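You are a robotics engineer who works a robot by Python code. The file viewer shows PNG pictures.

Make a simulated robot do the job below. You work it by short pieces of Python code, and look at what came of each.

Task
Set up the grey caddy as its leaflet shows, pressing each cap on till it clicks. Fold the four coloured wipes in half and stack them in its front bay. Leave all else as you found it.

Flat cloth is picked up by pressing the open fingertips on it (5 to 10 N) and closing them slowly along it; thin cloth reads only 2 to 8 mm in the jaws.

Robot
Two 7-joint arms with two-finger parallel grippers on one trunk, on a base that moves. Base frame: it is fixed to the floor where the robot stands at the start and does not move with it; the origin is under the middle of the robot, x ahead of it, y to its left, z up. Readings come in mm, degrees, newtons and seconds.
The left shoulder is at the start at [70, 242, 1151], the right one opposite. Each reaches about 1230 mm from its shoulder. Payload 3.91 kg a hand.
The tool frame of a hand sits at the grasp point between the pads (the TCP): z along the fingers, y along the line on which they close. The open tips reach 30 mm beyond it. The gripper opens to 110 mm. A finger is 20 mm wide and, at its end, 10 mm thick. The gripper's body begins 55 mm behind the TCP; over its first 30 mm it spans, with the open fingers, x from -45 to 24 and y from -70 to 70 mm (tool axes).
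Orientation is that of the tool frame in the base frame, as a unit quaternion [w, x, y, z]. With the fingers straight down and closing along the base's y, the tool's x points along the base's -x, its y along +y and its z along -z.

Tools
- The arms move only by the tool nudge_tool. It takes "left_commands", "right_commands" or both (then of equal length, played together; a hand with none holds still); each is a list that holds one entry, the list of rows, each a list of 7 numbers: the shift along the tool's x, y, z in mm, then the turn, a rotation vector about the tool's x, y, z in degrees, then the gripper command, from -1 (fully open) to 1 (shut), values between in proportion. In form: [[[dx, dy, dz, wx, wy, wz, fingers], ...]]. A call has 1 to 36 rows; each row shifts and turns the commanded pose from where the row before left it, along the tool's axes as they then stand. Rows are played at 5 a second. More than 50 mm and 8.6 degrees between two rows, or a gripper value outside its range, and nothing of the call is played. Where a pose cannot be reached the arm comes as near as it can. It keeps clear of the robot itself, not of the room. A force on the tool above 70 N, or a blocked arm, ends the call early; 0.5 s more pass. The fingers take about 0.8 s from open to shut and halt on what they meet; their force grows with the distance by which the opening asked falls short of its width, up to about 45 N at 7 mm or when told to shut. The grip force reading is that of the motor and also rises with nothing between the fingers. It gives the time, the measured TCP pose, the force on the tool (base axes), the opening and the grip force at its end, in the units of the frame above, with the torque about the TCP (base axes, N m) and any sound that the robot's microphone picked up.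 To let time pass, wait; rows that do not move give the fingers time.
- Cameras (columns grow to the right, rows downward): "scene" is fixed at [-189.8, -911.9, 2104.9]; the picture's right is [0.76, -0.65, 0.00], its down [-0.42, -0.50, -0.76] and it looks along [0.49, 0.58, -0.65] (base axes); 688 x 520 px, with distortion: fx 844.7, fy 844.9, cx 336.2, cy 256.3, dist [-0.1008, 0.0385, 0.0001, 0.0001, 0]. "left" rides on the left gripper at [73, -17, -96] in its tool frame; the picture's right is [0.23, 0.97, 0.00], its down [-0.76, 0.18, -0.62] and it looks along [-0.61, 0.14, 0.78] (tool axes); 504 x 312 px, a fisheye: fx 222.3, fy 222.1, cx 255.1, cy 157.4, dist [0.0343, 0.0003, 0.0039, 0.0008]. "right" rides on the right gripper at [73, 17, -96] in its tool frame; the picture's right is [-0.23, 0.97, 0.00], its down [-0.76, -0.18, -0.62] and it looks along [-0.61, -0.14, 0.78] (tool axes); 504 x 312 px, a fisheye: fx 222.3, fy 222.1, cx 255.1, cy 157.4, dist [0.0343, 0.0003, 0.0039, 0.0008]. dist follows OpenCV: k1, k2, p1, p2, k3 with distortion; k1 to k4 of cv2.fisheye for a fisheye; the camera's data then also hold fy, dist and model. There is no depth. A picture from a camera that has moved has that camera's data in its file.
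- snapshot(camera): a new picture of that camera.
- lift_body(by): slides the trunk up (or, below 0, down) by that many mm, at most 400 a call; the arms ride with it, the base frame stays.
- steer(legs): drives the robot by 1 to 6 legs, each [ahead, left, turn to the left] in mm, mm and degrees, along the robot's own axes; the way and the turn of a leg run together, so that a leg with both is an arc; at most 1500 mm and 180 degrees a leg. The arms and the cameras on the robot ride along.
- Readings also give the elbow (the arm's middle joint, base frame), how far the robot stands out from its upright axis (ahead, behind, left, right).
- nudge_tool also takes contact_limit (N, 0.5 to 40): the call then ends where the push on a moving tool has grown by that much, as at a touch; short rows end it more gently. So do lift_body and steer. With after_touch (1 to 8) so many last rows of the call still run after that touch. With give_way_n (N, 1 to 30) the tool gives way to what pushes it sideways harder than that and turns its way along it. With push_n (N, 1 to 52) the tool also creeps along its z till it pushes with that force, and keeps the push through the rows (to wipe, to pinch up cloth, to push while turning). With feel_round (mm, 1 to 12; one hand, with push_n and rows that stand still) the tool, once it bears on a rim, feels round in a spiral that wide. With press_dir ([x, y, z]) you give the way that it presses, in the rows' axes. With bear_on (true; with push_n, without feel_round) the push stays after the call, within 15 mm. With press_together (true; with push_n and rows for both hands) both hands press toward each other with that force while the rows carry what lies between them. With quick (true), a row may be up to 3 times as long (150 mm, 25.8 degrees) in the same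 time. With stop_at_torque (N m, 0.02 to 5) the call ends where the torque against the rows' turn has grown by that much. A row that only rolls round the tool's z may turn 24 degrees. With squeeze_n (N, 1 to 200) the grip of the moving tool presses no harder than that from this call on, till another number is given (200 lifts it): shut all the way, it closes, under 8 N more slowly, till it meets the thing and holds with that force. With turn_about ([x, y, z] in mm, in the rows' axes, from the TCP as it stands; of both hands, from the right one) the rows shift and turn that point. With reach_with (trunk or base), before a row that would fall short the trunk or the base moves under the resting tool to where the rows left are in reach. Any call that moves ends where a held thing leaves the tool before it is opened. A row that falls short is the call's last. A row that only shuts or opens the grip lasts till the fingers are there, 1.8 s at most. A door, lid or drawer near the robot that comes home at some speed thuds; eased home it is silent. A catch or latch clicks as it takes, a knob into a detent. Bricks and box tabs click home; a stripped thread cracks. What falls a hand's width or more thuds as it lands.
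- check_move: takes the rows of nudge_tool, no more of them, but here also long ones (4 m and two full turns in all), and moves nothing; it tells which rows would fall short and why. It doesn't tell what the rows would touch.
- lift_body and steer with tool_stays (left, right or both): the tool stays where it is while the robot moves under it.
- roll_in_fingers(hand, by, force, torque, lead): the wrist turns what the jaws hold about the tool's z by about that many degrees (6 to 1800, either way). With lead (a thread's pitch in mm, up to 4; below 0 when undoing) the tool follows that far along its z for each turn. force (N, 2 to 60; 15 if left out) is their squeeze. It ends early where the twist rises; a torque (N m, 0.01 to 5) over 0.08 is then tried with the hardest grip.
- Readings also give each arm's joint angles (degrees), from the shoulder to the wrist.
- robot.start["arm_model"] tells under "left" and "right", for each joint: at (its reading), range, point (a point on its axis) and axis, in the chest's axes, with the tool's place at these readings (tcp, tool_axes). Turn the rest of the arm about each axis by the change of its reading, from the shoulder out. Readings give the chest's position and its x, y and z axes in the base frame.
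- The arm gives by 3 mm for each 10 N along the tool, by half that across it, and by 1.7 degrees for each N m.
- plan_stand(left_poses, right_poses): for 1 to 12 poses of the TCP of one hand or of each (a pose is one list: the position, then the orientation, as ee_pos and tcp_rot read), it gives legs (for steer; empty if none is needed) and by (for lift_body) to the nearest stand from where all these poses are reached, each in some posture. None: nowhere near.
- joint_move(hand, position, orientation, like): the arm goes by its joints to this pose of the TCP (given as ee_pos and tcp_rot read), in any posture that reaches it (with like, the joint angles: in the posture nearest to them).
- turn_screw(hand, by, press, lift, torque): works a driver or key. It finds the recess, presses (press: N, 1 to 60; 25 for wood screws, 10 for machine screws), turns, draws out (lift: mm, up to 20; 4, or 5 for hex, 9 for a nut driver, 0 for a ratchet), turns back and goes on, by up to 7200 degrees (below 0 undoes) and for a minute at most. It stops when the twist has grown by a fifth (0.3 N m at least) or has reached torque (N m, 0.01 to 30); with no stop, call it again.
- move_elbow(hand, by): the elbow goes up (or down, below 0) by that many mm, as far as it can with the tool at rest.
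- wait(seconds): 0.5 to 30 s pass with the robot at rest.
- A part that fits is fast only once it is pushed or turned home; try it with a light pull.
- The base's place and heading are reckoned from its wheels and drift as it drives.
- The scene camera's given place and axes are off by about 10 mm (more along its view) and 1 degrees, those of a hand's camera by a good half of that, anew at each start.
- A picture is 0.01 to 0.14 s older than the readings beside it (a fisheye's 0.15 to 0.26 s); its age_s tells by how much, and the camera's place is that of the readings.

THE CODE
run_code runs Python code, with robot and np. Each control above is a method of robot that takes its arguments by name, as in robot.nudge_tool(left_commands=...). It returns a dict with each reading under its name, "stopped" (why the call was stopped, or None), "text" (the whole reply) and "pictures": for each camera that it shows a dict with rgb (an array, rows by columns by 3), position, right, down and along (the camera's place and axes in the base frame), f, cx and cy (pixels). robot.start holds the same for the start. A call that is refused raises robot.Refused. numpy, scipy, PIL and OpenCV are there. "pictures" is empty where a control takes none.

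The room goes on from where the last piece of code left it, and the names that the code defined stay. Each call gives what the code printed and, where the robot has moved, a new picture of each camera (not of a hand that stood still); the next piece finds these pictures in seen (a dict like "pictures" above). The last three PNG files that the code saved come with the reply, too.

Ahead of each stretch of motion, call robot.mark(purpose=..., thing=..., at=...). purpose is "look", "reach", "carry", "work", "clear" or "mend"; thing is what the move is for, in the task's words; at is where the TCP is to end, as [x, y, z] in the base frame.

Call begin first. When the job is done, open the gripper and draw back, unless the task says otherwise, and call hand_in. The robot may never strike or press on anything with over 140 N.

Request:
begin()

```text
The code runs in /workdir/runs/start0.
time_s: 0.0
left_ee_pos: [749.4, 475.6, 1078.5]
left_tcp_rot: [-0.001, 0.0, 1.0, 0.0]
left_ft_force: [0.0, 0.0, 0.0]
left_ft_torque: [0.0, 0.0, 0.0]
left_opening: 110.0
left_gripper_force: 0.1
left_joint angles: [67.5, 60.8, -45.9, 101.2, 83.0, -115.2, 34.5]
left_elbow: [345.0, 701.0, 1065.0]
right_ee_pos: [727.8, -260.7, 1093.8]
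right_tcp_rot: [0.0, 0.0, 1.0, -0.001]
right_ft_force: [0.0, 0.0, 0.0]
right_ft_torque: [0.0, 0.0, 0.0]
right_opening: 110.0
right_gripper_force: 0.2
right_joint angles: [100.7, 53.5, -88.1, 109.5, -80.8, 97.5, -123.2]
right_elbow: [415.0, -655.0, 1218.0]
trunk travel left (down, up): [-596.0, 344.0]
robot x, y, heading: [0.5, -1.5, 0.1]
stands out: [820.0, 270.0, 800.0, 740.0]
chest position: [10.5, 1.1, 1150.1]
chest axes: [[1.0, -0.0001, -0.0091], [0.0001, 1.0, -0.0009], [0.0091, 0.0009, 1.0]]
at 0 s; pictures: scene, right, left
```

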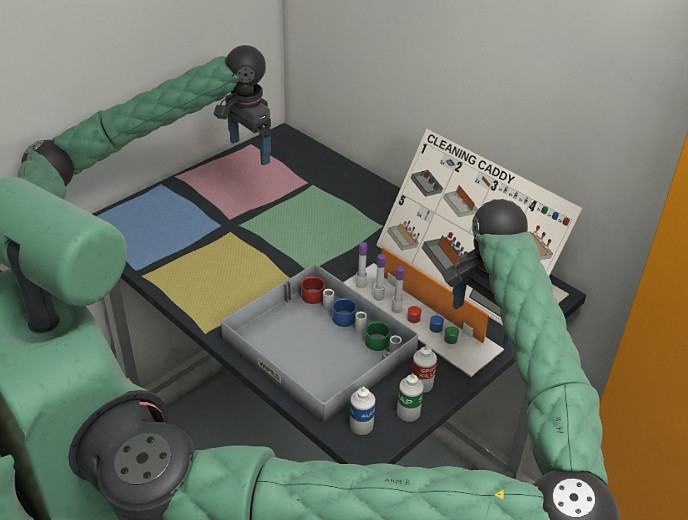

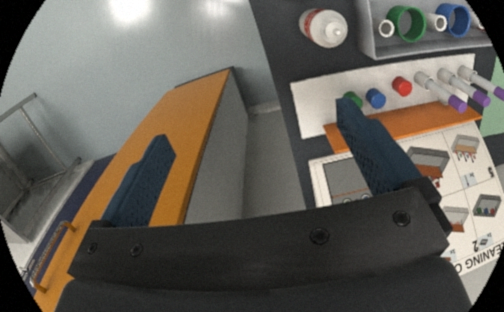

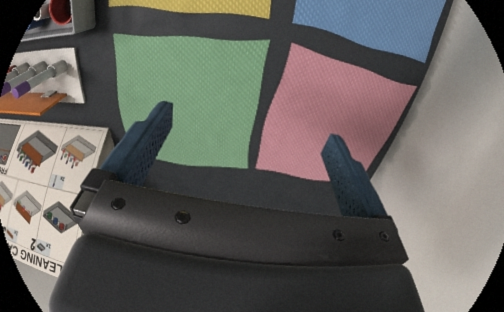

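```python
from PIL import Image
import cv2, os
print(robot.start.keys())
for k,v in robot.start['pictures'].items():
    print(k,{a:(b if a!='rgb' else b.shape) for a,b in v.items()})
print(robot.start['arm_model'])
def crop(pic,box,s,name):
    im=Image.fromarray(pic['rgb'] if isinstance(pic,dict) else pic).crop(box)
    im=im.resize((im.width*s,im.height*s),Image.LANCZOS); im.save(name)
P=robot.start['pictures']
crop(P['scene'],(370,120,600,330),5,'a.png')
crop(P['scene'],(210,230,520,450),4,'b.png')
crop(P['right'],(270,0,504,312),4,'c.png')
```

```text
dict_keys(['stopped', 'text', 'time_s', 'left_ee_pos', 'left_tcp_rot', 'left_ft_force', 'left_ft_torque', 'left_opening', 'left_gripper_force', 'left_joint angles', 'left_elbow', 'right_ee_pos', 'right_tcp_rot', 'right_ft_force', 'right_ft_torque', 'right_opening', 'right_gripper_force', 'right_joint angles', 'right_elbow', 'trunk travel left (down, up)', 'robot x, y, heading', 'stands out', 'chest position', 'chest axes', 'pictures', 'arm_model'])
scene {'position': array([-189.8, -911.9, 2104.9]), 'right': array([ 0.7638, -0.6455,  0.    ]), 'down': array([-0.4219, -0.4993, -0.7568]), 'along': array([ 0.4885,  0.578 , -0.6537]), 'f': 844.7, 'cx': 336.2, 'cy': 256.3, 'fy': 844.9, 'dist': array([-1.008e-01,  3.850e-02,  1.000e-04,  1.000e-04,  0.000e+00]), 'model': 'radial', 'age_s': 0.057, 'rgb': (520, 688, 3)}
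right {'position': array([ 655.5, -243.9, 1189.9]), 'right': array([ 0.2287,  0.9735, -0.0017]), 'down': array([ 0.761 , -0.1777,  0.6239]), 'along': array([ 0.607 , -0.1439, -0.7815]), 'f': 222.3, 'cx': 255.1, 'cy': 157.4, 'fy': 222.1, 'dist': array([0.0343, 0.0003, 0.0039, 0.0008]), 'model': 'fisheye', 'age_s': 0.196, 'rgb': (312, 504, 3)}
left {'position': array([ 678. ,  458.7, 1174.4]), 'right': array([-2.251e-01,  9.743e-01, -3.000e-04]), 'down': array([0.7624, 0.1763, 0.6227]), 'along': array([ 0.6067,  0.1399, -0.7824]), 'f': 222.3, 'cx': 255.1, 'cy': 157.4, 'fy': 222.1, 'dist': array([0.0343, 0.0003, 0.0039, 0.0008]), 'model': 'fisheye', 'age_s': 0.231, 'rgb': (312, 504, 3)}
{'left': {'at': [67.51, 60.79, -45.92, 101.19, 83.0, -115.23, 34.53], 'range': [[-66.0, 170.0], [-23.0, 147.0], [-147.0, 147.0], [2.0, 144.0], [-164.0, 164.0], [-115.0, 115.0], [-172.0, 172.0]], 'point': [[59.5, 154.8, 1.4], [59.5, 241.4, 1.5], [132.9, 383.1, -28.0], [335.5, 700.5, -81.5], [475.9, 647.7, -15.3], [726.4, 473.3, 133.3], [727.3, 473.4, 78.4]], 'axis': [[0.0, -1.0, -0.0009], [0.3741, -0.0009, 0.9274], [-0.4525, -0.873, 0.1817], [0.2944, -0.3386, -0.8937], [-0.7379, 0.5137, -0.4378], [-0.5669, -0.8237, -0.011], [-0.0167, -0.0019, 0.9999]], 'slides': [False, False, False, False, False, False, False], 'tcp': [729.6, 473.7, -56.6], 'tool_axes': [[-0.9999, 0.0003, -0.0167], [0.0003, 1.0, 0.0019], [0.0167, 0.0019, -0.9999]]}, 'right': {'at': [100.72, 53.46, -88.1, 109.53, -80.83, 97.49, -123.23], 'range': [[-66.0, 170.0], [-23.0, 147.0], [-147.0, 147.0], [2.0, 144.0], [-164.0, 164.0], [-115.0, 115.0], [-172.0, 172.0]], 'point': [[59.5, -157.0, 1.1], [59.5, -243.6, 1.1], [154.3, -373.9, 19.8], [404.3, -656.0, 70.5], [520.9, -544.3, 99.3], [704.5, -262.8, 146.8], [705.4, -262.7, 91.8]],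 'axis': [[0.0, -1.0, -0.0009], [0.195, 0.0009, -0.9808], [0.584, -0.8035, 0.1153], [-0.221, -0.0206, 0.9751], [0.5409, 0.8294, 0.1401], [-0.8364, 0.5479, -0.0145], [0.0175, 0.0003, -0.9998]], 'slides': [False, False, False, False, False, False, False], 'tcp': [707.8, -262.7, -43.1], 'tool_axes': [[-0.9998, -0.0002, -0.0175], [-0.0002, 1.0, 0.0002], [0.0175, 0.0003, -0.9998]]}}
at 0 s; pictures: a.png, b.png, c.png
```

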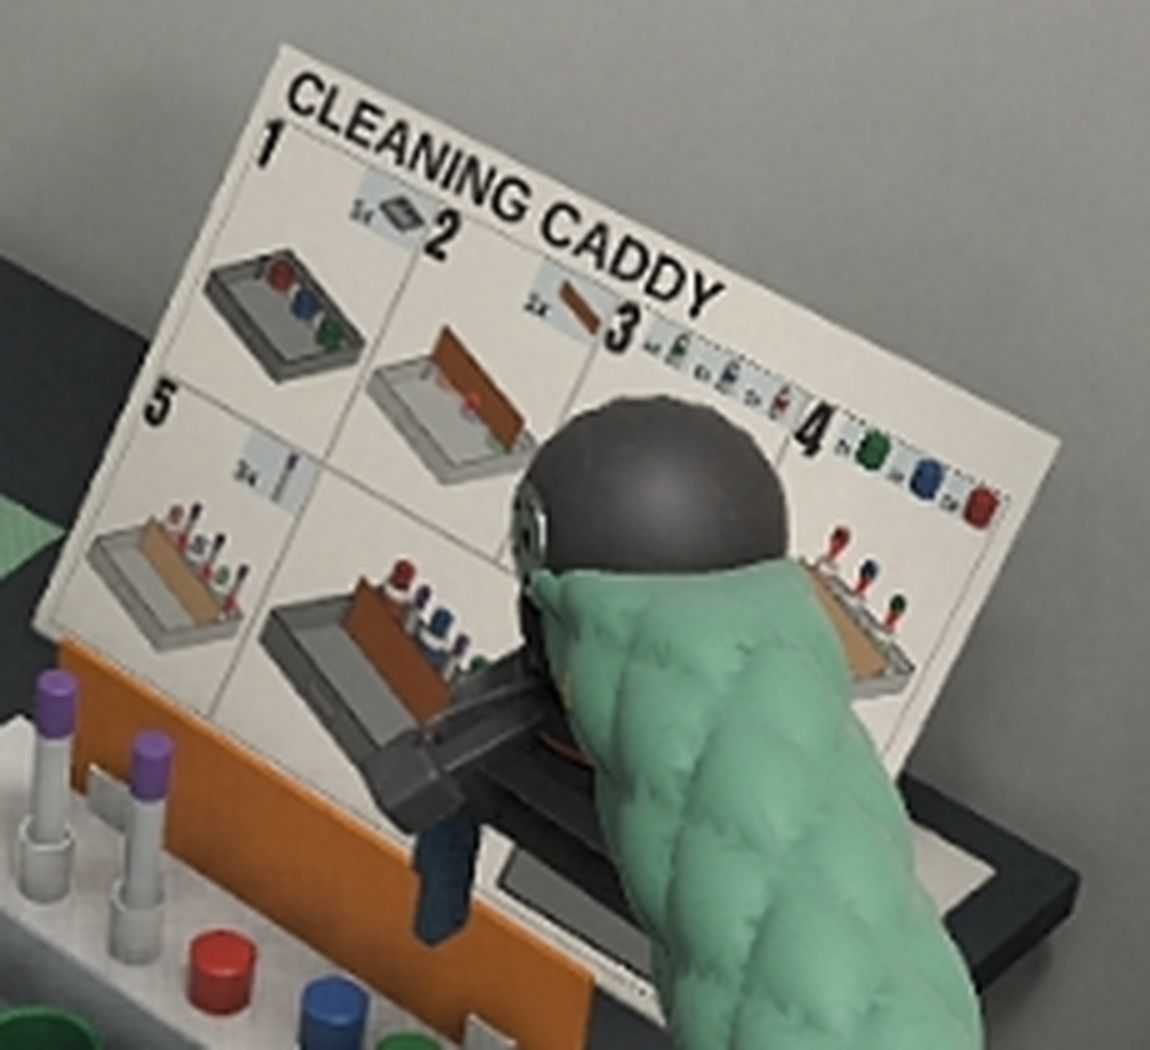

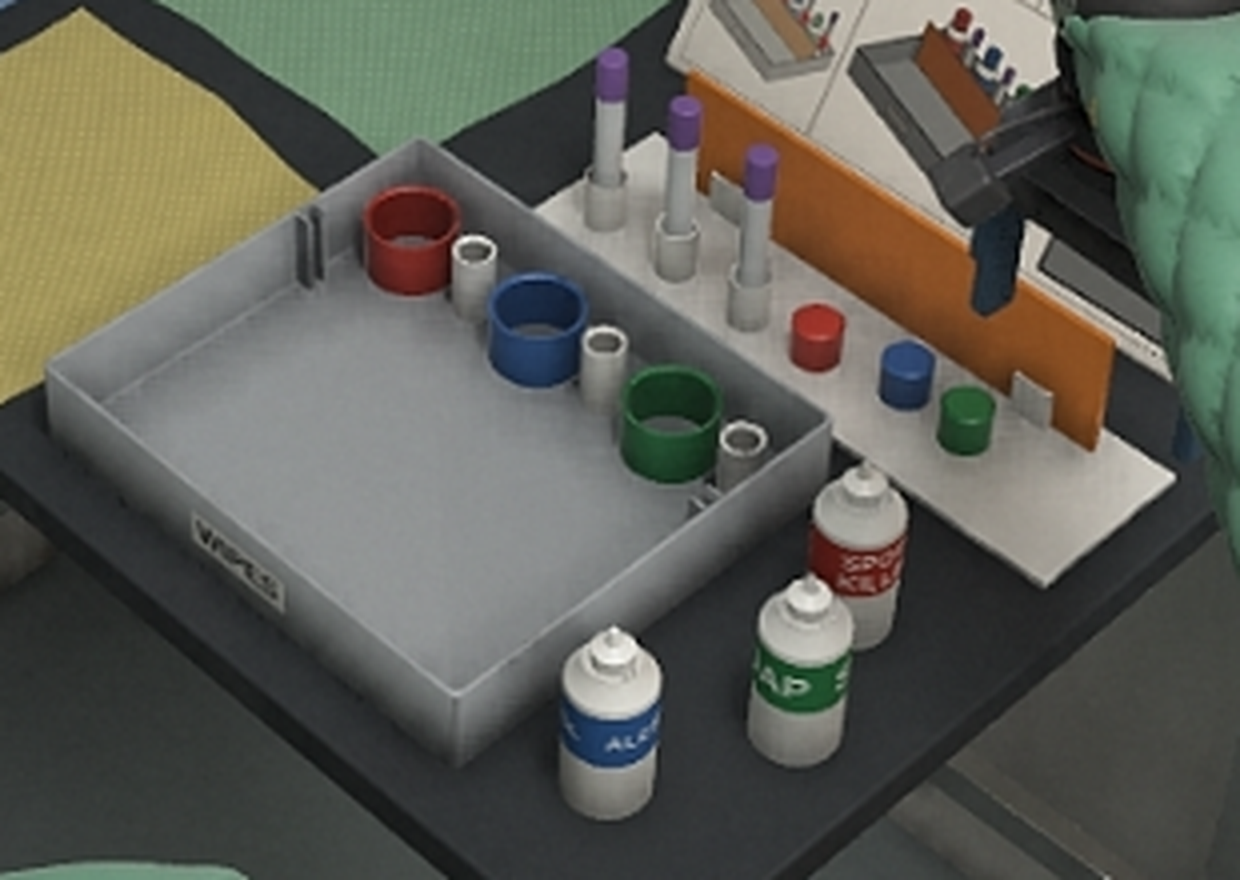

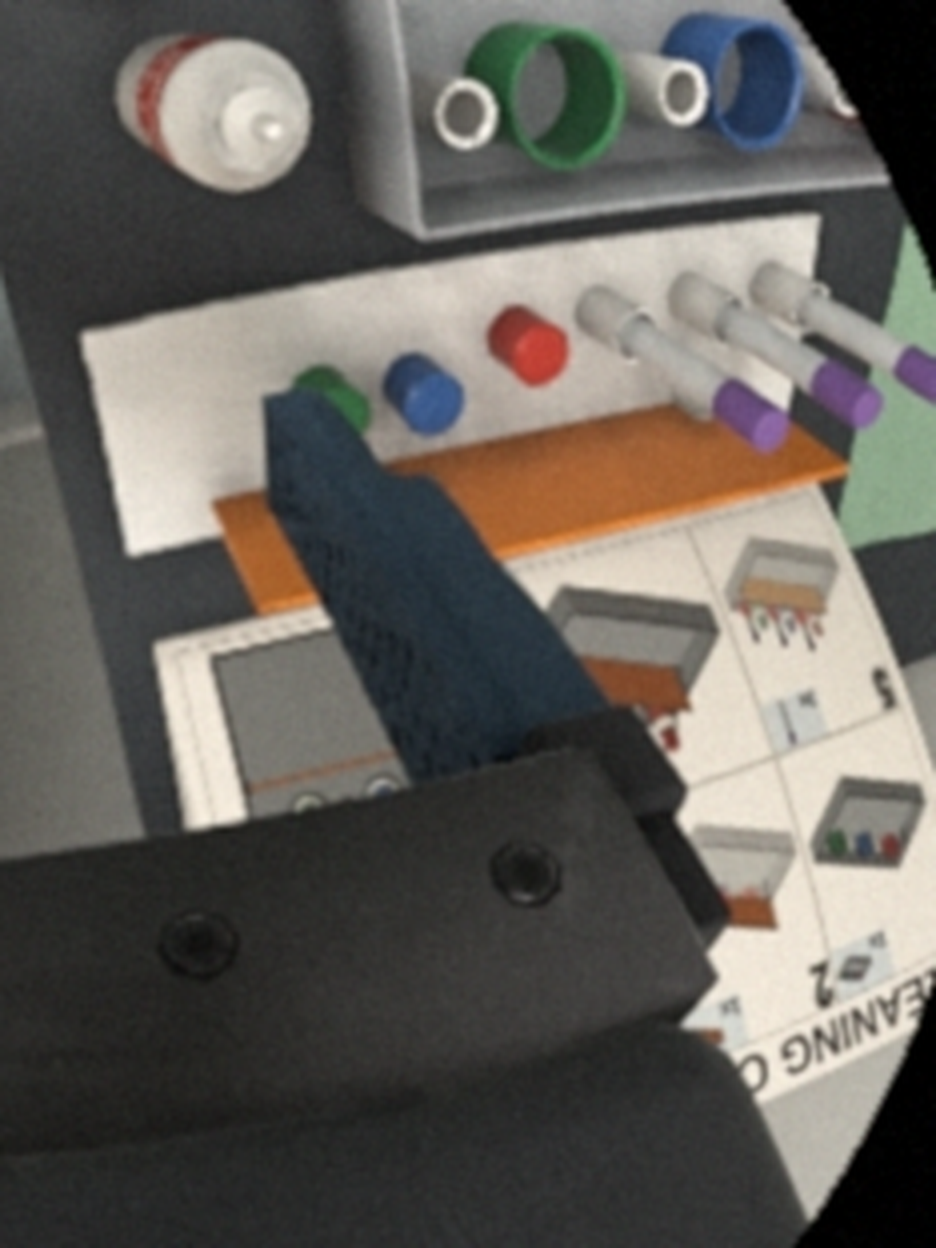

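```python
from scipy.spatial.transform import Rotation as Rot
from scipy.optimize import least_squares
from PIL import ImageDraw
np.set_printoptions(precision=2,suppress=True,linewidth=160)
def KD(p):
    K=np.array([[p['f'],0,p['cx']],[0,p.get('fy',p['f']),p['cy']],[0,0,1.]]); return K,np.array(p['dist'],float)
def Rc(p):
    M=np.array([p['right'],p['down'],p['along']],float).T
    U,S,V=np.linalg.svd(M); return U@V
def ray(p,uv):
    K,D=KD(p); a=np.array(uv,float).reshape(-1,1,2)
    n=cv2.fisheye.undistortPoints(a,K,D) if p['model']=='fisheye' else cv2.undistortPoints(a,K,D)
    n=n.reshape(-1,2); d=np.c_[n,np.ones(len(n))]@Rc(p).T
    d/=np.linalg.norm(d,axis=1,keepdims=True)
    return d[0] if np.ndim(uv)==1 else d
def proj(p,X):
    K,D=KD(p); Xc=(np.atleast_2d(np.array(X,float))-p['position'])@Rc(p)
    if p['model']=='fisheye':
        r=np.hypot(Xc[:,0],Xc[:,1])+1e-9; th=np.arctan2(r,Xc[:,2])
        td=th*(1+D[0]*th**2+D[1]*th**4+D[2]*th**6+D[3]*th**8)
        uv=np.c_[K[0,0]*td*Xc[:,0]/r+K[0,2],K[1,1]*td*Xc[:,1]/r+K[1,2]]
    else:
        uv=cv2.projectPoints(Xc.reshape(-1,1,3),np.zeros(3),np.zeros(3),K,D)[0].reshape(-1,2)
    return uv[0] if np.ndim(X)==1 else uv
def onz(p,uv,z):
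    d=np.atleast_2d(ray(p,uv)); t=(z-p['position'][2])/d[:,2]
    X=p['position']+d*t[:,None]; return X[0] if np.ndim(uv)==1 else X
def tri(*obs):
    A=np.zeros((3,3)); b=np.zeros(3)
    for p,uv in obs:
        d=ray(p,uv); M=np.eye(3)-np.outer(d,d); A+=M; b+=M@p['position']
    X=np.linalg.solve(A,b)
    return X,[float(np.round(np.linalg.norm(np.cross(X-p['position'],ray(p,uv))),1)) for p,uv in obs]
def grid(pic,box,s,name,step=10,pts=None,lines=None):
    # enlarged crop with ticks; pixel centre convention
    im=Image.fromarray(pic['rgb']).crop(box); im=im.resize((im.width*s,im.height*s),Image.BICUBIC)
    d=ImageDraw.Draw(im)
    f=lambda u,v:((u-box[0]+.5)*s,(v-box[1]+.5)*s)
    if step:
      for u in range(-(-box[0]//step)*step,box[2],step):
        x=f(u,0)[0]; d.line([x,0,x,8],fill=(255,255,0)); d.text((x+2,8),str(u),fill=(255,255,0))
        for v in range(-(-box[1]//step)*step,box[3],step):
            y=f(0,v)[1]; d.point([(x,y),(x+1,y),(x,y+1),(x+1,y+1)],fill=(255,255,0))
      for v in range(-(-box[1]//step)*step,box[3],step):
        y=f(0,v)[1]; d.line([0,y,8,y],fill=(255,255,0)); d.text((10,y-5),str(v),fill=(255,255,0))
    if pts is not None:
        for q in np.atleast_2d(proj(pic,np.atleast_2d(pts))):
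            x,y=f(*q); d.ellipse([x-2,y-2,x+2,y+2],outline=(255,0,255))
    for L in (lines or []):
        d.line([f(*q) for q in proj(pic,np.array(L))],fill=(0,255,255))
    im.save(name)
S0,R0,L0=P['scene'],P['right'],P['left']
# px from enlargements
def sb(x,y): return (210+x/4-.5,230+y/4-.5)
def rc(x,y): return (270+x/4-.5,y/4-.5)
for n,a,b in [('redcap',sb(817,320),rc(538,352)),('bluecap',sb(907,358),rc(434,403)),('pen1',sb(761,153),rc(768,432)),('pen2',sb(685,104),rc(864,408)),('redtip',sb(866,465),rc(275,128)),('tube',sb(743,438),rc(466,115)),('green',sb(671,393),rc(570,97)),('blue',sb(538,301),rc(766,84)),('corner',sb(830,420),rc(424,236)),('board',sb(1175,477),rc(129,555)),('board2',sb(1046,585),rc(82,333)),('div',sb(1113,342),rc(260,612)),('div2',sb(692,72),rc(849,470))]:
    print(n,*tri((S0,a),(R0,b)))
grid(S0,(80,110,400,350),4,'a.png',20)
grid(L0,(0,0,504,312),3,'b.png',20)
```

```text
redcap [917.36 112.57 652.8 ] [13.0, 13.0]
bluecap [994.1   88.53 571.43] [2.4, 2.4]
pen1 [796.97  30.97 934.67] [27.7, 27.7]
pen2 [785.09  76.12 945.07] [27.7, 27.7]
redtip [ 715.02 -126.9   840.57] [0.9, 0.9]
tube [729.68 -13.77 770.28] [9.2, 9.2]
green [717.88  33.01 783.79] [13.6, 13.6]
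blue [695.85 114.84 822.17] [22.8, 22.8]
corner [803.85 -12.51 728.22] [5.1, 5.1]
board [ 907.76 -202.    785.43] [27.1, 27.1]
board2 [ 807.9  -200.13  748.35] [16.5, 16.5]
div [ 875.26 -164.8   887.12] [28.0, 28.0]
div2 [821.02 102.35 930.9 ] [29.8, 29.8]
at 0 s; pictures: a.png, b.png
```

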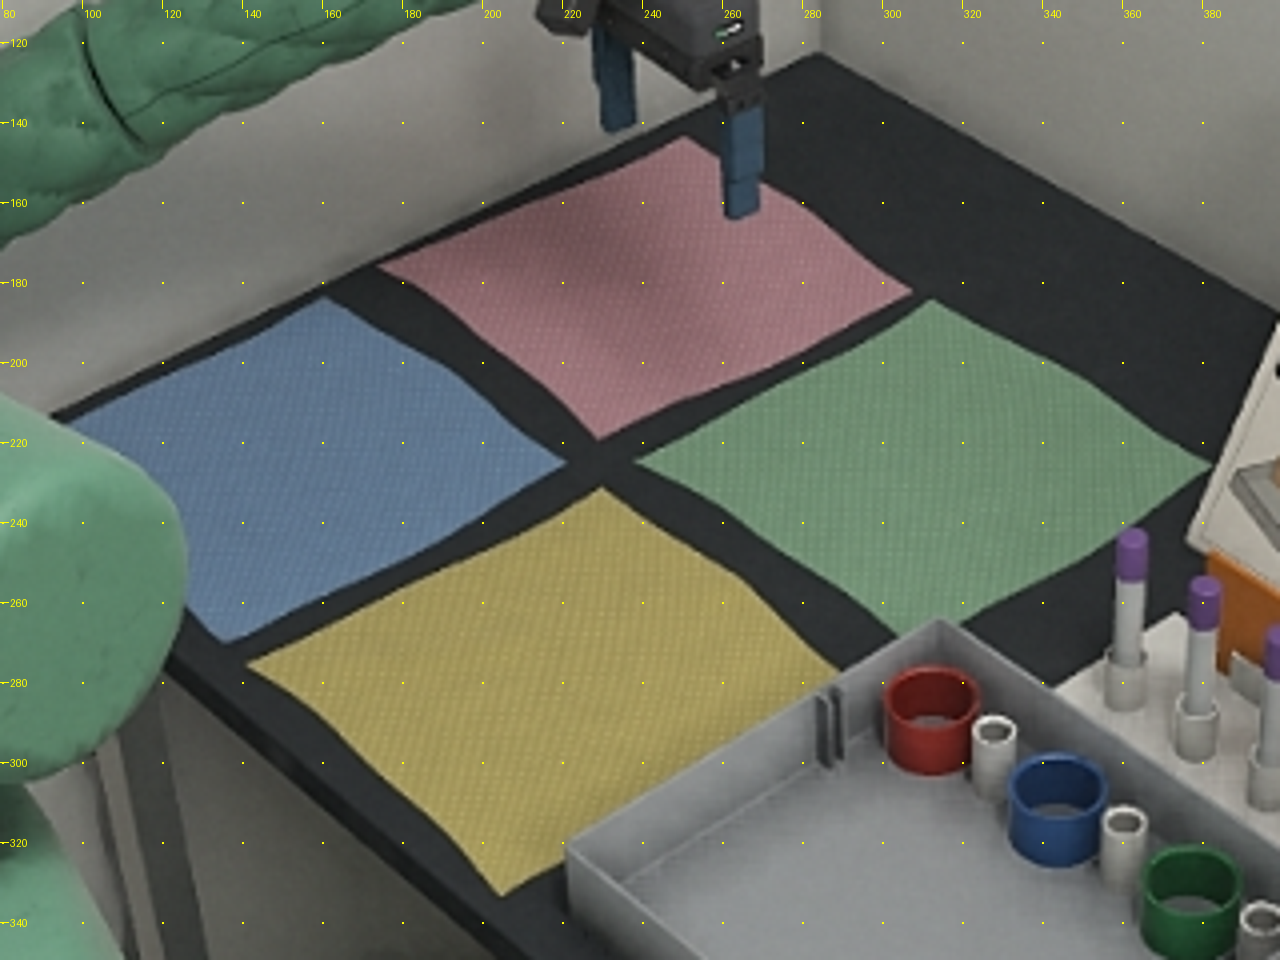

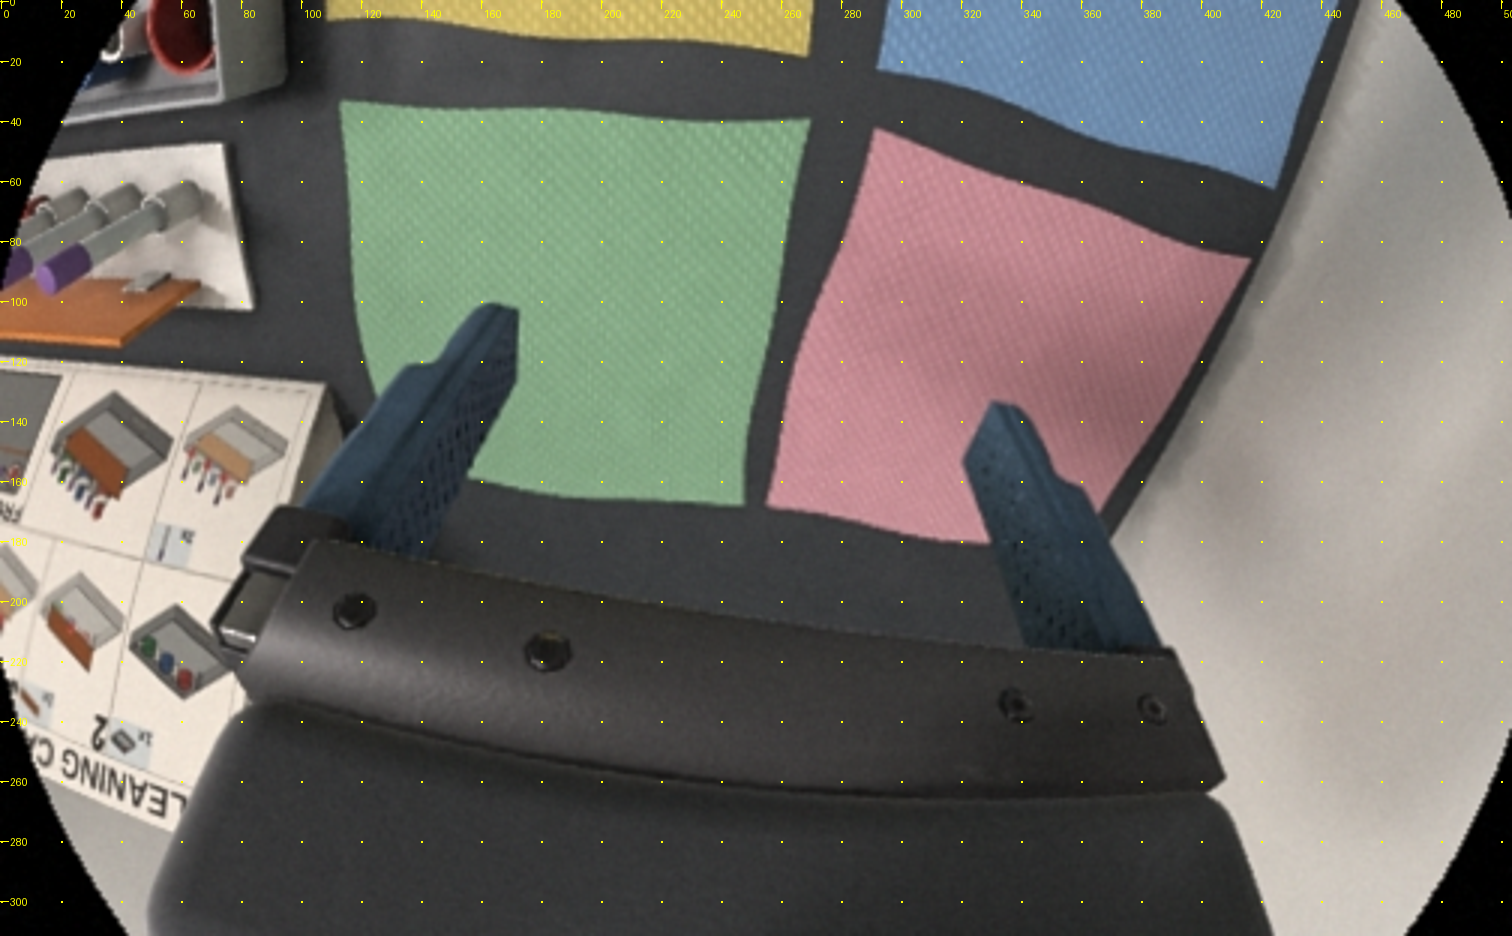

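```python
def sa(x,y): return (80+x/4-.5,110+y/4-.5)
def lb(x,y): return (x/3-.5,y/3-.5)
for n,a,b in [('y',sa(601,487),lb(808,57)),('b',sa(568,463),lb(877,68)),('b2',sa(324,297),lb(1276,188)),('p',sa(599,440),lb(875,127)),('p2',sa(377,266),lb(1252,259)),('p3',sa(914,291),lb(766,505)),('g',sa(634,461),lb(810,119)),('g2',sa(932,299),lb(744,505)),('corner',sa(941,618),lb(220,100)),('board',sa(1177,613),lb(253,309)),('pen',sa(1132,537),lb(49,278)),('div',sa(1213,553),lb(122,346))]:
    print(n,*tri((S0,a),(L0,b)))
for n,a,b in [('div',rc(849,470),lb(122,346)),('board',rc(819,214),lb(224,143))]:
    print(n,*tri((R0,a),(L0,b)))
grid(S0,(200,90,300,180),10,'a.png',10)
grid(S0,(330,230,520,390),7,'b.png',10)
grid(R0,(280,0,504,170),6,'c.png',10)
```

```text
y [677.31 495.55 778.08] [19.4, 19.4]
b [675.9  534.85 771.97] [17.1, 17.1]
b2 [660.95 851.22 734.33] [1.3, 1.3]
p [708.08 543.96 770.49] [19.0, 19.0]
p2 [722.04 882.39 714.17] [0.4, 0.4]
p3 [949.56 525.82 811.43] [29.1, 29.1]
g [710.41 505.2  778.  ] [20.6, 20.6]
g2 [952.53 510.85 811.96] [29.1, 29.1]
corner [714.42 198.   865.15] [26.7, 26.7]
board [859.73 163.58 818.01] [28.7, 28.7]
pen [785.69 125.9  939.15] [27.0, 27.0]
div [845.43 123.39 900.44] [29.3, 29.3]
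div [860.65 135.9  928.77] [0.1, 0.1]
board [766.29 168.35 848.8 ] [2.0, 2.0]
at 0 s; pictures: a.png, b.png, c.png
```

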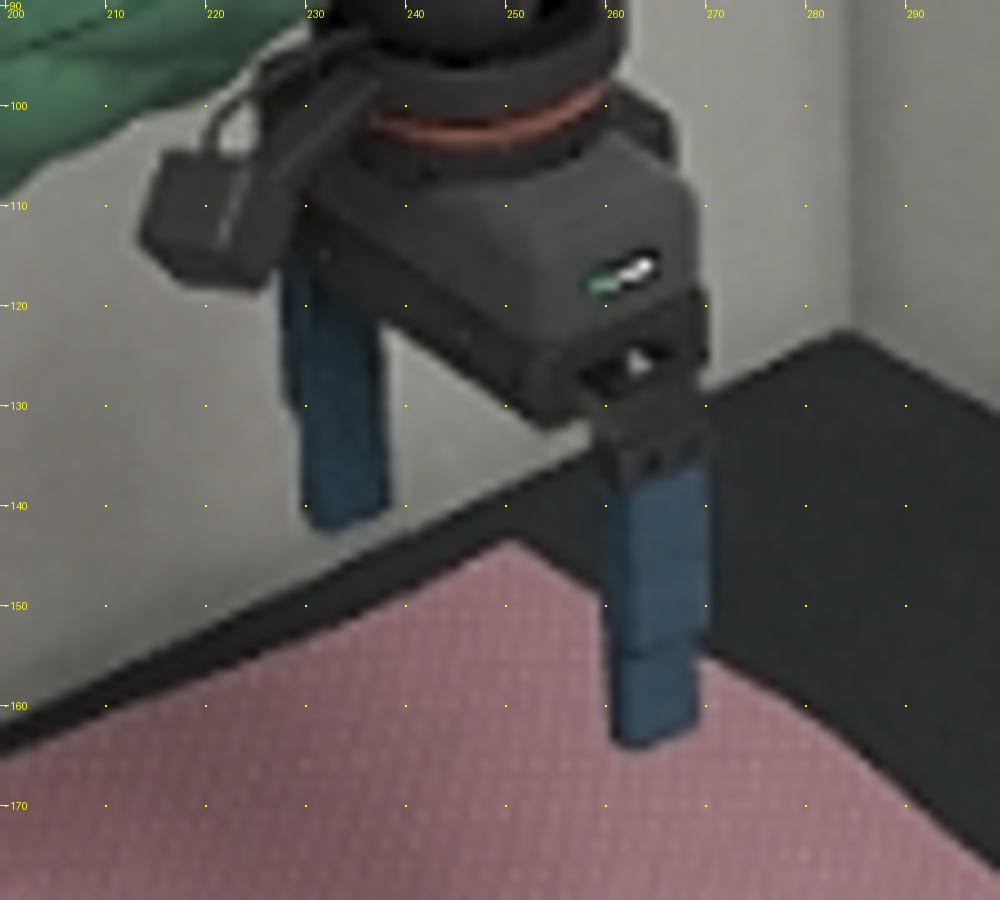

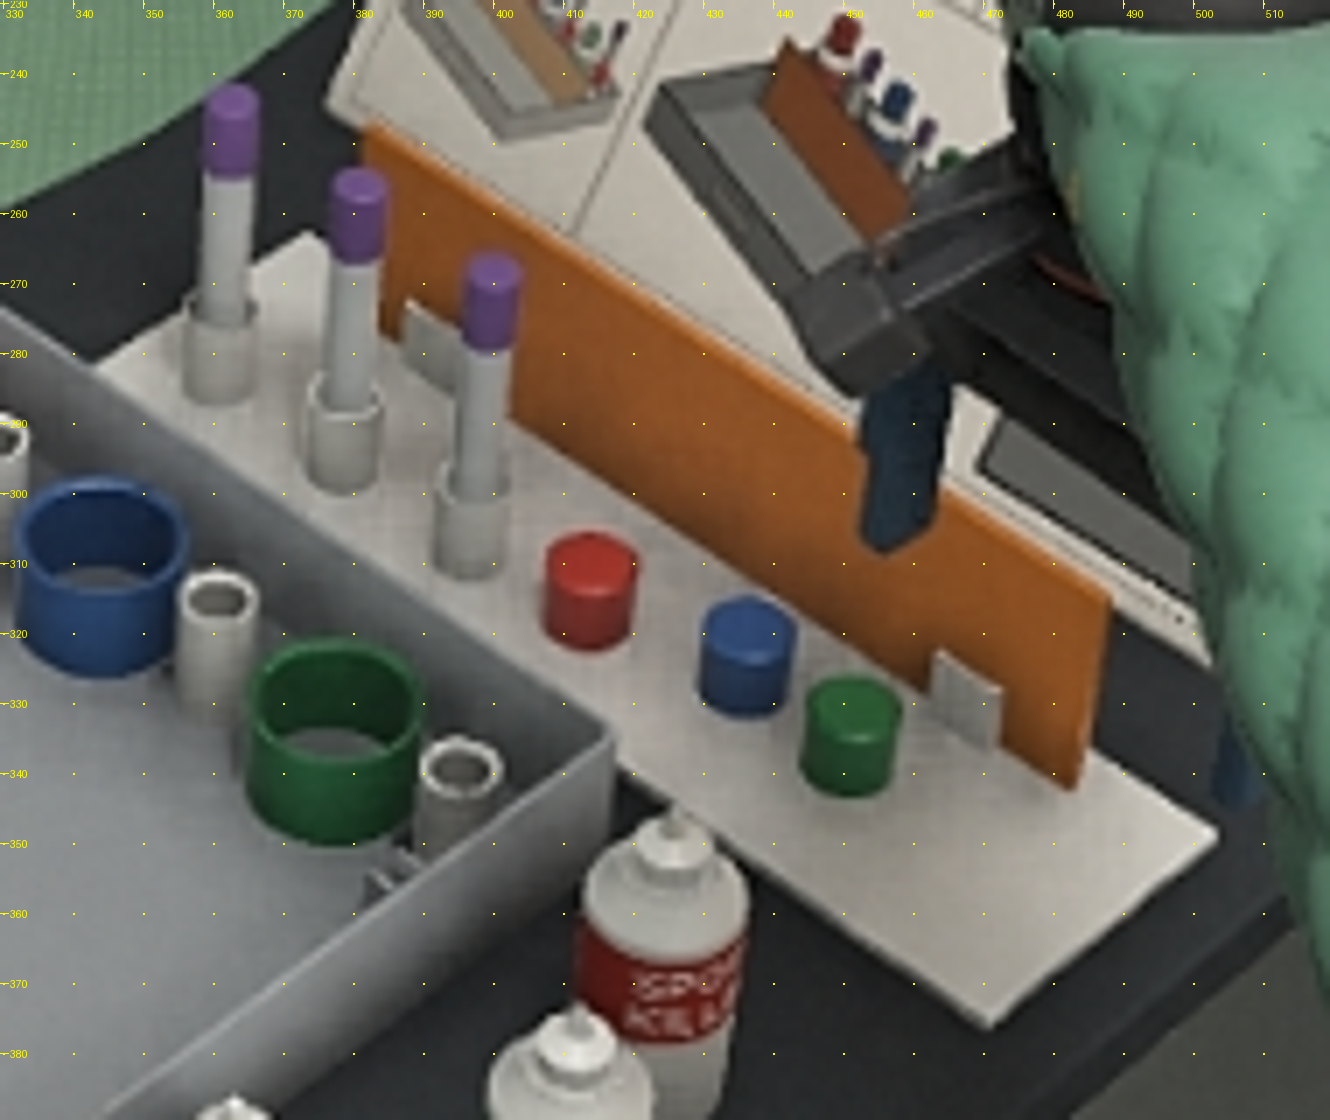

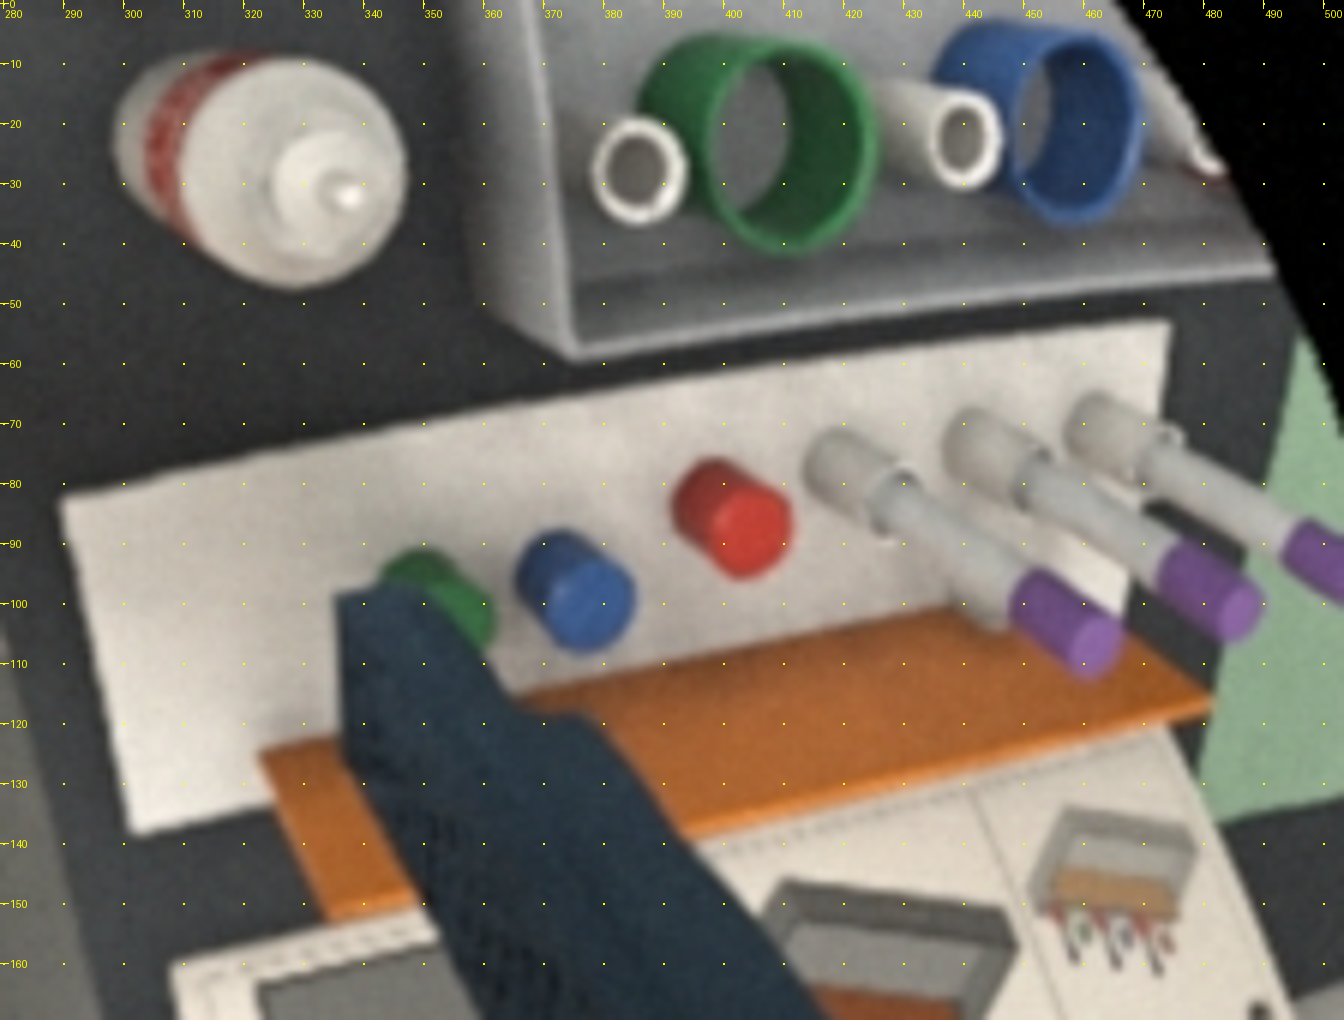

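```python
def q2R(q): return Rot.from_quat([q[1],q[2],q[3],q[0]]).as_matrix()
def R2q(R):
    q=Rot.from_matrix(R).as_quat(); return [q[3],q[0],q[1],q[2]]
st=robot.start
for h in ('left','right'):
    p=np.array(st[h+'_ee_pos']);R=q2R(st[h+'_tcp_rot'])
    print(h,proj(S0,[p+R@[0,60,30],p+R@[0,-60,30]]))
    print(proj(P[h],[p+R@[x,y,30] for y in (55,65,-55,-65) for x in (10,-10)]))
    print(R.T@(P[h]['position']-p), R.T@Rc(P[h]))
grid(R0,(120,80,400,180),5,'a.png',10)
grid(L0,(130,80,380,180),5,'b.png',10)
```

```text
left [[244.24 120.9 ]
 [274.83 142.15]]
[[337.03 129.85]
 [325.76 152.33]
 [349.1  132.97]
 [337.4  154.78]
 [173.82  96.22]
 [172.89 123.13]
 [159.07  93.95]
 [159.13 120.78]]
[ 71.59 -16.9  -95.76] [[ 0.23 -0.76 -0.61]
 [ 0.97  0.18  0.14]
 [ 0.   -0.62  0.78]]
right [[468.51 281.35]
 [518.67 316.61]]
[[337.11  96.88]
 [338.07 123.62]
 [351.77  94.56]
 [351.77 121.24]
 [174.64 130.72]
 [185.88 153.06]
 [162.59 133.84]
 [174.27 155.52]]
[ 72.3   16.61 -96.13] [[-0.23 -0.76 -0.61]
 [ 0.97 -0.18 -0.14]
 [-0.   -0.62  0.78]]
at 0 s; pictures: a.png, b.png
```

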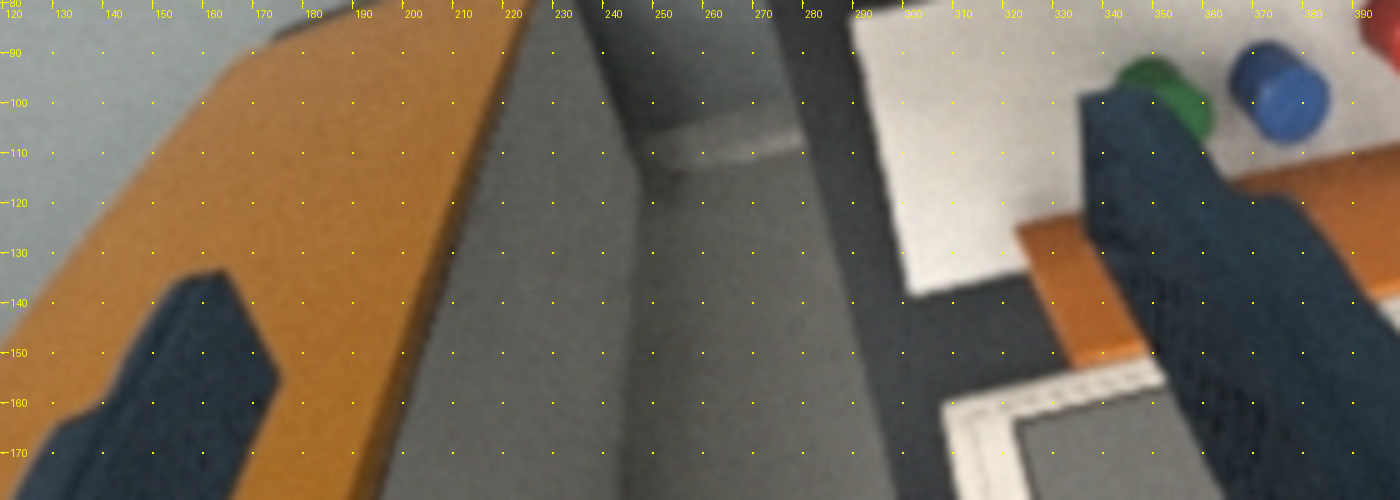

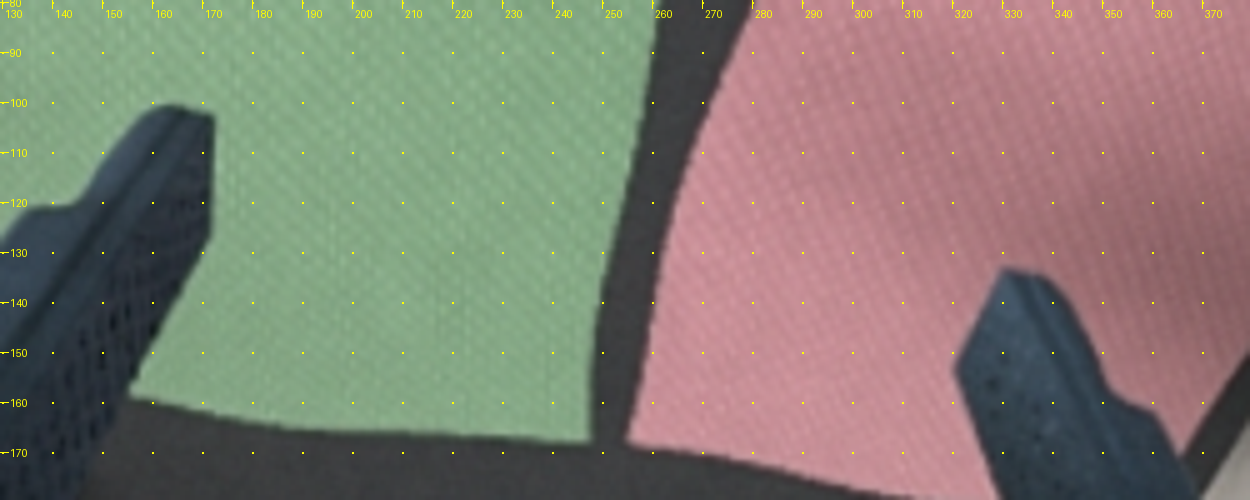

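```python
PIC={'S0':('scene',S0),'R0':('right',R0),'L0':('left',L0)}
OBS=[]   # (pic, pointname, uv, sigma)
ZT={}    # pointname -> plane name
FIX={}   # pointname -> xyz
def ob(pic,name,uv,s=0.7): OBS.append((pic,name,np.array(uv,float),s))
def s7(x,y): return (330+x/7-.5,230+y/7-.5)
def r6(x,y): return (280+x/6-.5,y/6-.5)
for n,a,b in [('y',sa(601,487),lb(808,57)),('b',sa(568,463),lb(877,68)),('b2',sa(324,297),lb(1276,188)),('p',sa(599,440),lb(875,127)),('p2',sa(377,266),lb(1252,259)),('p3',sa(914,291),lb(766,505)),('g',sa(634,461),lb(810,119)),('g2',sa(932,299),lb(744,505))]:
    ob('S0',n,a);ob('L0',n,b);ZT[n]='table'
for n,a,b in [('cadBL',sa(941,620),lb(220,99)),('boardBL',sa(1177,613),lb(253,309)),('penA',sa(1132,537),lb(48,279)),('divL',s7(371,124),lb(122,345))]:
    ob('S0',n,a);ob('L0',n,b)
ob('R0','divL',r6(1212,703)); ob('R0','boardFL',r6(1170,322)); ob('L0','boardFL',lb(224,143))
for n,a,b in [('capR',s7(592,558),r6(751,530)),('capB',s7(749,622),r6(591,606)),('penC',s7(494,270),r6(1095,650)),('penB',s7(360,183),r6(1238,612)),('tipR',s7(674,813),r6(349,196)),('tubeC',s7(461,769),r6(638,170)),('tubeB',s7(217,598),r6(964,139)),('ringG',s7(336,699),r6(792,146)),('ringB',s7(103,535),r6(1077,128)),('cadBR',s7(611,734),r6(574,356)),('boardBR',s7(1218,832),r6(132,834)),('boardFR',s7(990,1022),r6(61,498)),('divR',s7(1111,598),r6(331,918)),('divRb',s7(1075,789),r6(259,755))]:
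    ob('S0',n,a);ob('R0',n,b)
for n in ('boardBL','boardFL','boardBR','boardFR'): ZT[n]='board'
for n in ('cadBL','cadBR'): ZT[n]='rim'
for n in ('divL','divR'): ZT[n]='divtop'
for n in ('penA','penB','penC'): ZT[n]='pentop'
for n in ('capR','capB'): ZT[n]='captop'
for n in ('tubeB','tubeC'): ZT[n]='tubetop'
for n in ('ringG','ringB'): ZT[n]='ringtop'
def fixtool(name,rd,h,v): FIX[name]=np.array(rd[h+'_ee_pos'])+q2R(rd[h+'_tcp_rot'])@np.array(v,float)
for h,pk,uvs in [('right','R0',[(335.5,98.3),(336.5,124.5),(164.3,133.2),(175.5,155.3)]),('left','L0',[(330.2,133),(320.2,153.5),(172.3,102.3),(171.7,126.5)])]:
    for i,(v,uv) in enumerate(zip([(10,55,30),(-10,55,30),(10,-55,30),(-10,-55,30)],uvs)):
        fixtool(f'{h}f{i}',st,h,v); ob(pk,f'{h}f{i}',uv,1.0)
fixtool('lf_a',st,'left',(10,-63,30)); ob('S0','lf_a',(262.8,164.5),1)
fixtool('lf_b',st,'left',(10,55,30)); ob('S0','lf_b',(232.3,142.7),1)
fixtool('rf_a',st,'right',(10,55,30)); ob('S0','rf_a',s7(884,554),1)
CORR={c:np.zeros(6) for c in('scene','left','right')}
def cor(p,cam,c=None):
    c=CORR[cam] if c is None else c
    R=Rc(p); R2=R@Rot.from_rotvec(np.radians(c[3:])).as_matrix()
    q=dict(p); q['position']=np.array(p['position'],float)+R@c[:3]; q['right'],q['down'],q['along']=R2.T
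    return q
XP={}; ZP={}
def BA(verbose=True):
    names=sorted({o[1] for o in OBS if o[1] not in FIX}); planes=sorted(set(ZT.values()))
    cams=['scene','left','right']
    for n in names:
        if n not in XP:
            oo=[(cor(PIC[o[0]][1],PIC[o[0]][0]),o[2]) for o in OBS if o[1]==n]
            XP[n]=onz(*oo[0],ZP.get(ZT.get(n),880))
    x0=np.r_[np.concatenate([CORR[c] for c in cams]),[ZP.get(p,880) for p in planes],np.concatenate([XP[n] for n in names])]
    bypic={}
    for o in OBS: bypic.setdefault(o[0],[]).append(o)
    def un(x):
        C={c:x[6*i:6*i+6] for i,c in enumerate(cams)}; Z=dict(zip(planes,x[18:18+len(planes)]))
        X=dict(zip(names,x[18+len(planes):].reshape(-1,3))); X.update(FIX); return C,Z,X
    def res(x,show=False):
        C,Z,X=un(x); r=[]
        for pk,oo in bypic.items():
            cam,p=PIC[pk]; e=proj(cor(p,cam,C[cam]),np.array([X[o[1]] for o in oo]))-np.array([o[2] for o in oo])
            r.append((e/np.array([o[3] for o in oo])[:,None]).ravel())
            if show:
                print(pk,'rms',np.sqrt((e**2).mean()).round(2),[(o[1],ee.round(1).tolist()) for o,ee in zip(oo,e) if np.hypot(*ee)>1.5])
        r.append([(X[n][2]-Z[ZT[n]])/0.5 for n in names if n in ZT])
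        r.append([(Z[k]-v)/s for k,(v,s) in ZPRIOR.items()])
        r.append(C['scene']/[10,10,20,1,1,1]); 
        for c in('left','right'): r.append(C[c]/[5,5,8,.6,.6,.6])
        return np.concatenate(r)
    s=least_squares(res,x0,loss='soft_l1',f_scale=2,x_scale='jac')
    C,Z,X=un(s.x); CORR.update(C); ZP.update(Z); XP.update(X)
    if verbose:
        res(s.x,True); print(CORR); print({k:round(v,1) for k,v in ZP.items()})
        try:
            cov=np.linalg.inv(s.jac.T@s.jac); print('sd',np.sqrt(np.diag(cov))[:18].reshape(3,6))
        except Exception as e: print(e)
ZPRIOR={}
BA()
for n in sorted(XP): print(n,XP[n])
```

```text
S0 rms 0.25 []
L0 rms 0.25 []
R0 rms 0.35 []
{'scene': array([ 1.7 , -8.1 ,  6.76,  1.19,  0.71, -0.67]), 'left': array([ 2.36, -2.31, -6.05, -0.29,  0.17,  0.4 ]), 'right': array([ 4.2 , -2.33,  8.07,  0.04,  0.14, -0.37])}
{'board': np.float64(844.6), 'captop': np.float64(877.0), 'divtop': np.float64(924.6), 'pentop': np.float64(961.6), 'rim': np.float64(892.0), 'ringtop': np.float64(879.7), 'table': np.float64(838.6), 'tubetop': np.float64(886.7)}
sd [[7.05 6.94 6.21 0.22 0.22 0.2 ]
 [1.   1.09 0.97 0.37 0.3  0.19]
 [0.78 1.02 0.85 0.39 0.25 0.17]]
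b [683.67 518.43 838.6 ]
b2 [660.66 767.99 838.6 ]
boardBL [872.63 170.66 844.58]
boardBR [ 896.7  -207.87  844.66]
boardFL [764.03 166.25 844.66]
boardFR [ 786.43 -215.01  844.63]
cadBL [728.2  208.   892.03]
cadBR [750.75 -92.49 891.92]
capB [825.86 -76.85 877.02]
capR [809.08 -26.79 877.  ]
divL [857.65 130.99 924.61]
divR [ 876.58 -167.91  924.58]
divRb [ 877.55 -166.8   843.33]
g [716.58 493.74 838.62]
g2 [967.81 513.29 838.62]
leftf0 [ 739.34  530.6  1048.52]
leftf1 [ 759.34  530.6  1048.48]
leftf2 [ 739.34  420.6  1048.52]
leftf3 [ 759.34  420.6  1048.48]
lf_a [ 739.34  412.6  1048.52]
lf_b [ 739.34  530.6  1048.52]
p [712.36 525.66 838.6 ]
p2 [707.01 776.41 838.6 ]
p3 [964.5  527.89 838.62]
penA [798.7  133.06 961.62]
penB [802.55  77.92 961.6 ]
penC [807.27  23.39 961.61]
rf_a [ 717.8  -205.76 1063.69]
rightf0 [ 717.8  -205.76 1063.69]
rightf1 [ 737.8  -205.76 1063.69]
rightf2 [ 717.8  -315.76 1063.91]
rightf3 [ 737.8  -315.76 1063.91]
ringB [698.85  74.49 879.72]
ringG [705.58 -23.26 879.73]
tipR [ 699.91 -162.75  945.65]
tubeB [702.21  26.43 886.7 ]
tubeC [709.27 -72.01 886.7 ]
y [686.66 485.37 838.6 ]
at 0 s; pictures: none, as the robot has not moved
```

```python
def ortho(p,xr,yr,z,s,name,step=50,pts=None,circ=None):
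    # top view: up = +x, left = +y
    xs=np.arange(xr[1],xr[0],-1/s); ys=np.arange(yr[1],yr[0],-1/s)
    Y,X=np.meshgrid(ys,xs); uv=proj(p,np.c_[X.ravel(),Y.ravel(),np.full(X.size,z)]).astype(np.float32).reshape(len(xs),len(ys),2)
    a=cv2.remap(p['rgb'],uv[...,0],uv[...,1],cv2.INTER_CUBIC)
    if name is None: return a,xs,ys
    im=Image.fromarray(a); d=ImageDraw.Draw(im); f=lambda x,y:((yr[1]-y)*s,(xr[1]-x)*s)
    if step:
      for x in range(int(-(-xr[0]//step)*step),int(xr[1]),step):
        d.text((2,f(x,0)[1]-5),str(x),fill=(255,255,0))
        for y in range(int(-(-yr[0]//step)*step),int(yr[1]),step):
            u,v=f(x,y); d.line([u-2,v,u+2,v],fill=(255,255,0)); d.line([u,v-2,u,v+2],fill=(255,255,0))
      for y in range(int(-(-yr[0]//step)*step),int(yr[1]),step): d.text((f(0,y)[0]-8,2),str(y),fill=(255,255,0))
    for q in (pts if pts is not None else []):
        u,v=f(q[0],q[1]); d.ellipse([u-3,v-3,u+3,v+3],outline=(255,0,255))
    for q in (circ or []):
        u,v=f(q[0],q[1]); r=q[2]*s; d.ellipse([u-r,v-r,u+r,v+r],outline=(255,0,255))
    im.save(name)
S=cor(S0,'scene')
ortho(S,(350,1150),(-350,850),839,1.2,'a.png')
print('rim',onz(S,[sb(50,368),sb(456,695)],892), 'bot',onz(S,[sb(50,437),sb(456,768)],839))
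print('tips',onz(S,[sb(613,630),sb(810,578)],945.6))
print('ringR',onz(S,sb(411,211),879.7),onz(S,sb(475,249),886.7),onz(S,sb(967,402),877))
# leaflet
src=np.float32([[370+x/5-.5,120+y/5-.5] for x,y in [(282,42),(1062,440),(33,625)]]+[[0,0]])
src[3]=(519.5,331)
H=cv2.getPerspectiveTransform(np.float32([[0,0],[1400,0],[0,900],[1400,900]]),src)
Image.fromarray(cv2.warpPerspective(S0['rgb'],H,(1400,900),flags=cv2.INTER_CUBIC|cv2.WARP_INVERSE_MAP)).save('b.png')
Image.fromarray(L0['rgb'][110:290,0:120][::-1,::-1]).resize((840,1260),Image.BICUBIC).save('c.png')
```

```text
rim [[ 464.08  188.22  892.  ]
 [ 486.17 -112.82  892.  ]] bot [[ 462.69  192.83  839.  ]
 [ 486.34 -113.18  839.  ]]
tips [[ 536.43 -163.59  945.6 ]
 [ 628.09 -197.95  945.6 ]]
ringR [694.08 176.5  879.7 ] [696.29 124.51 886.7 ] [ 824.92 -119.97  877.  ]
at 0 s; pictures: a.png, b.png, c.png
```

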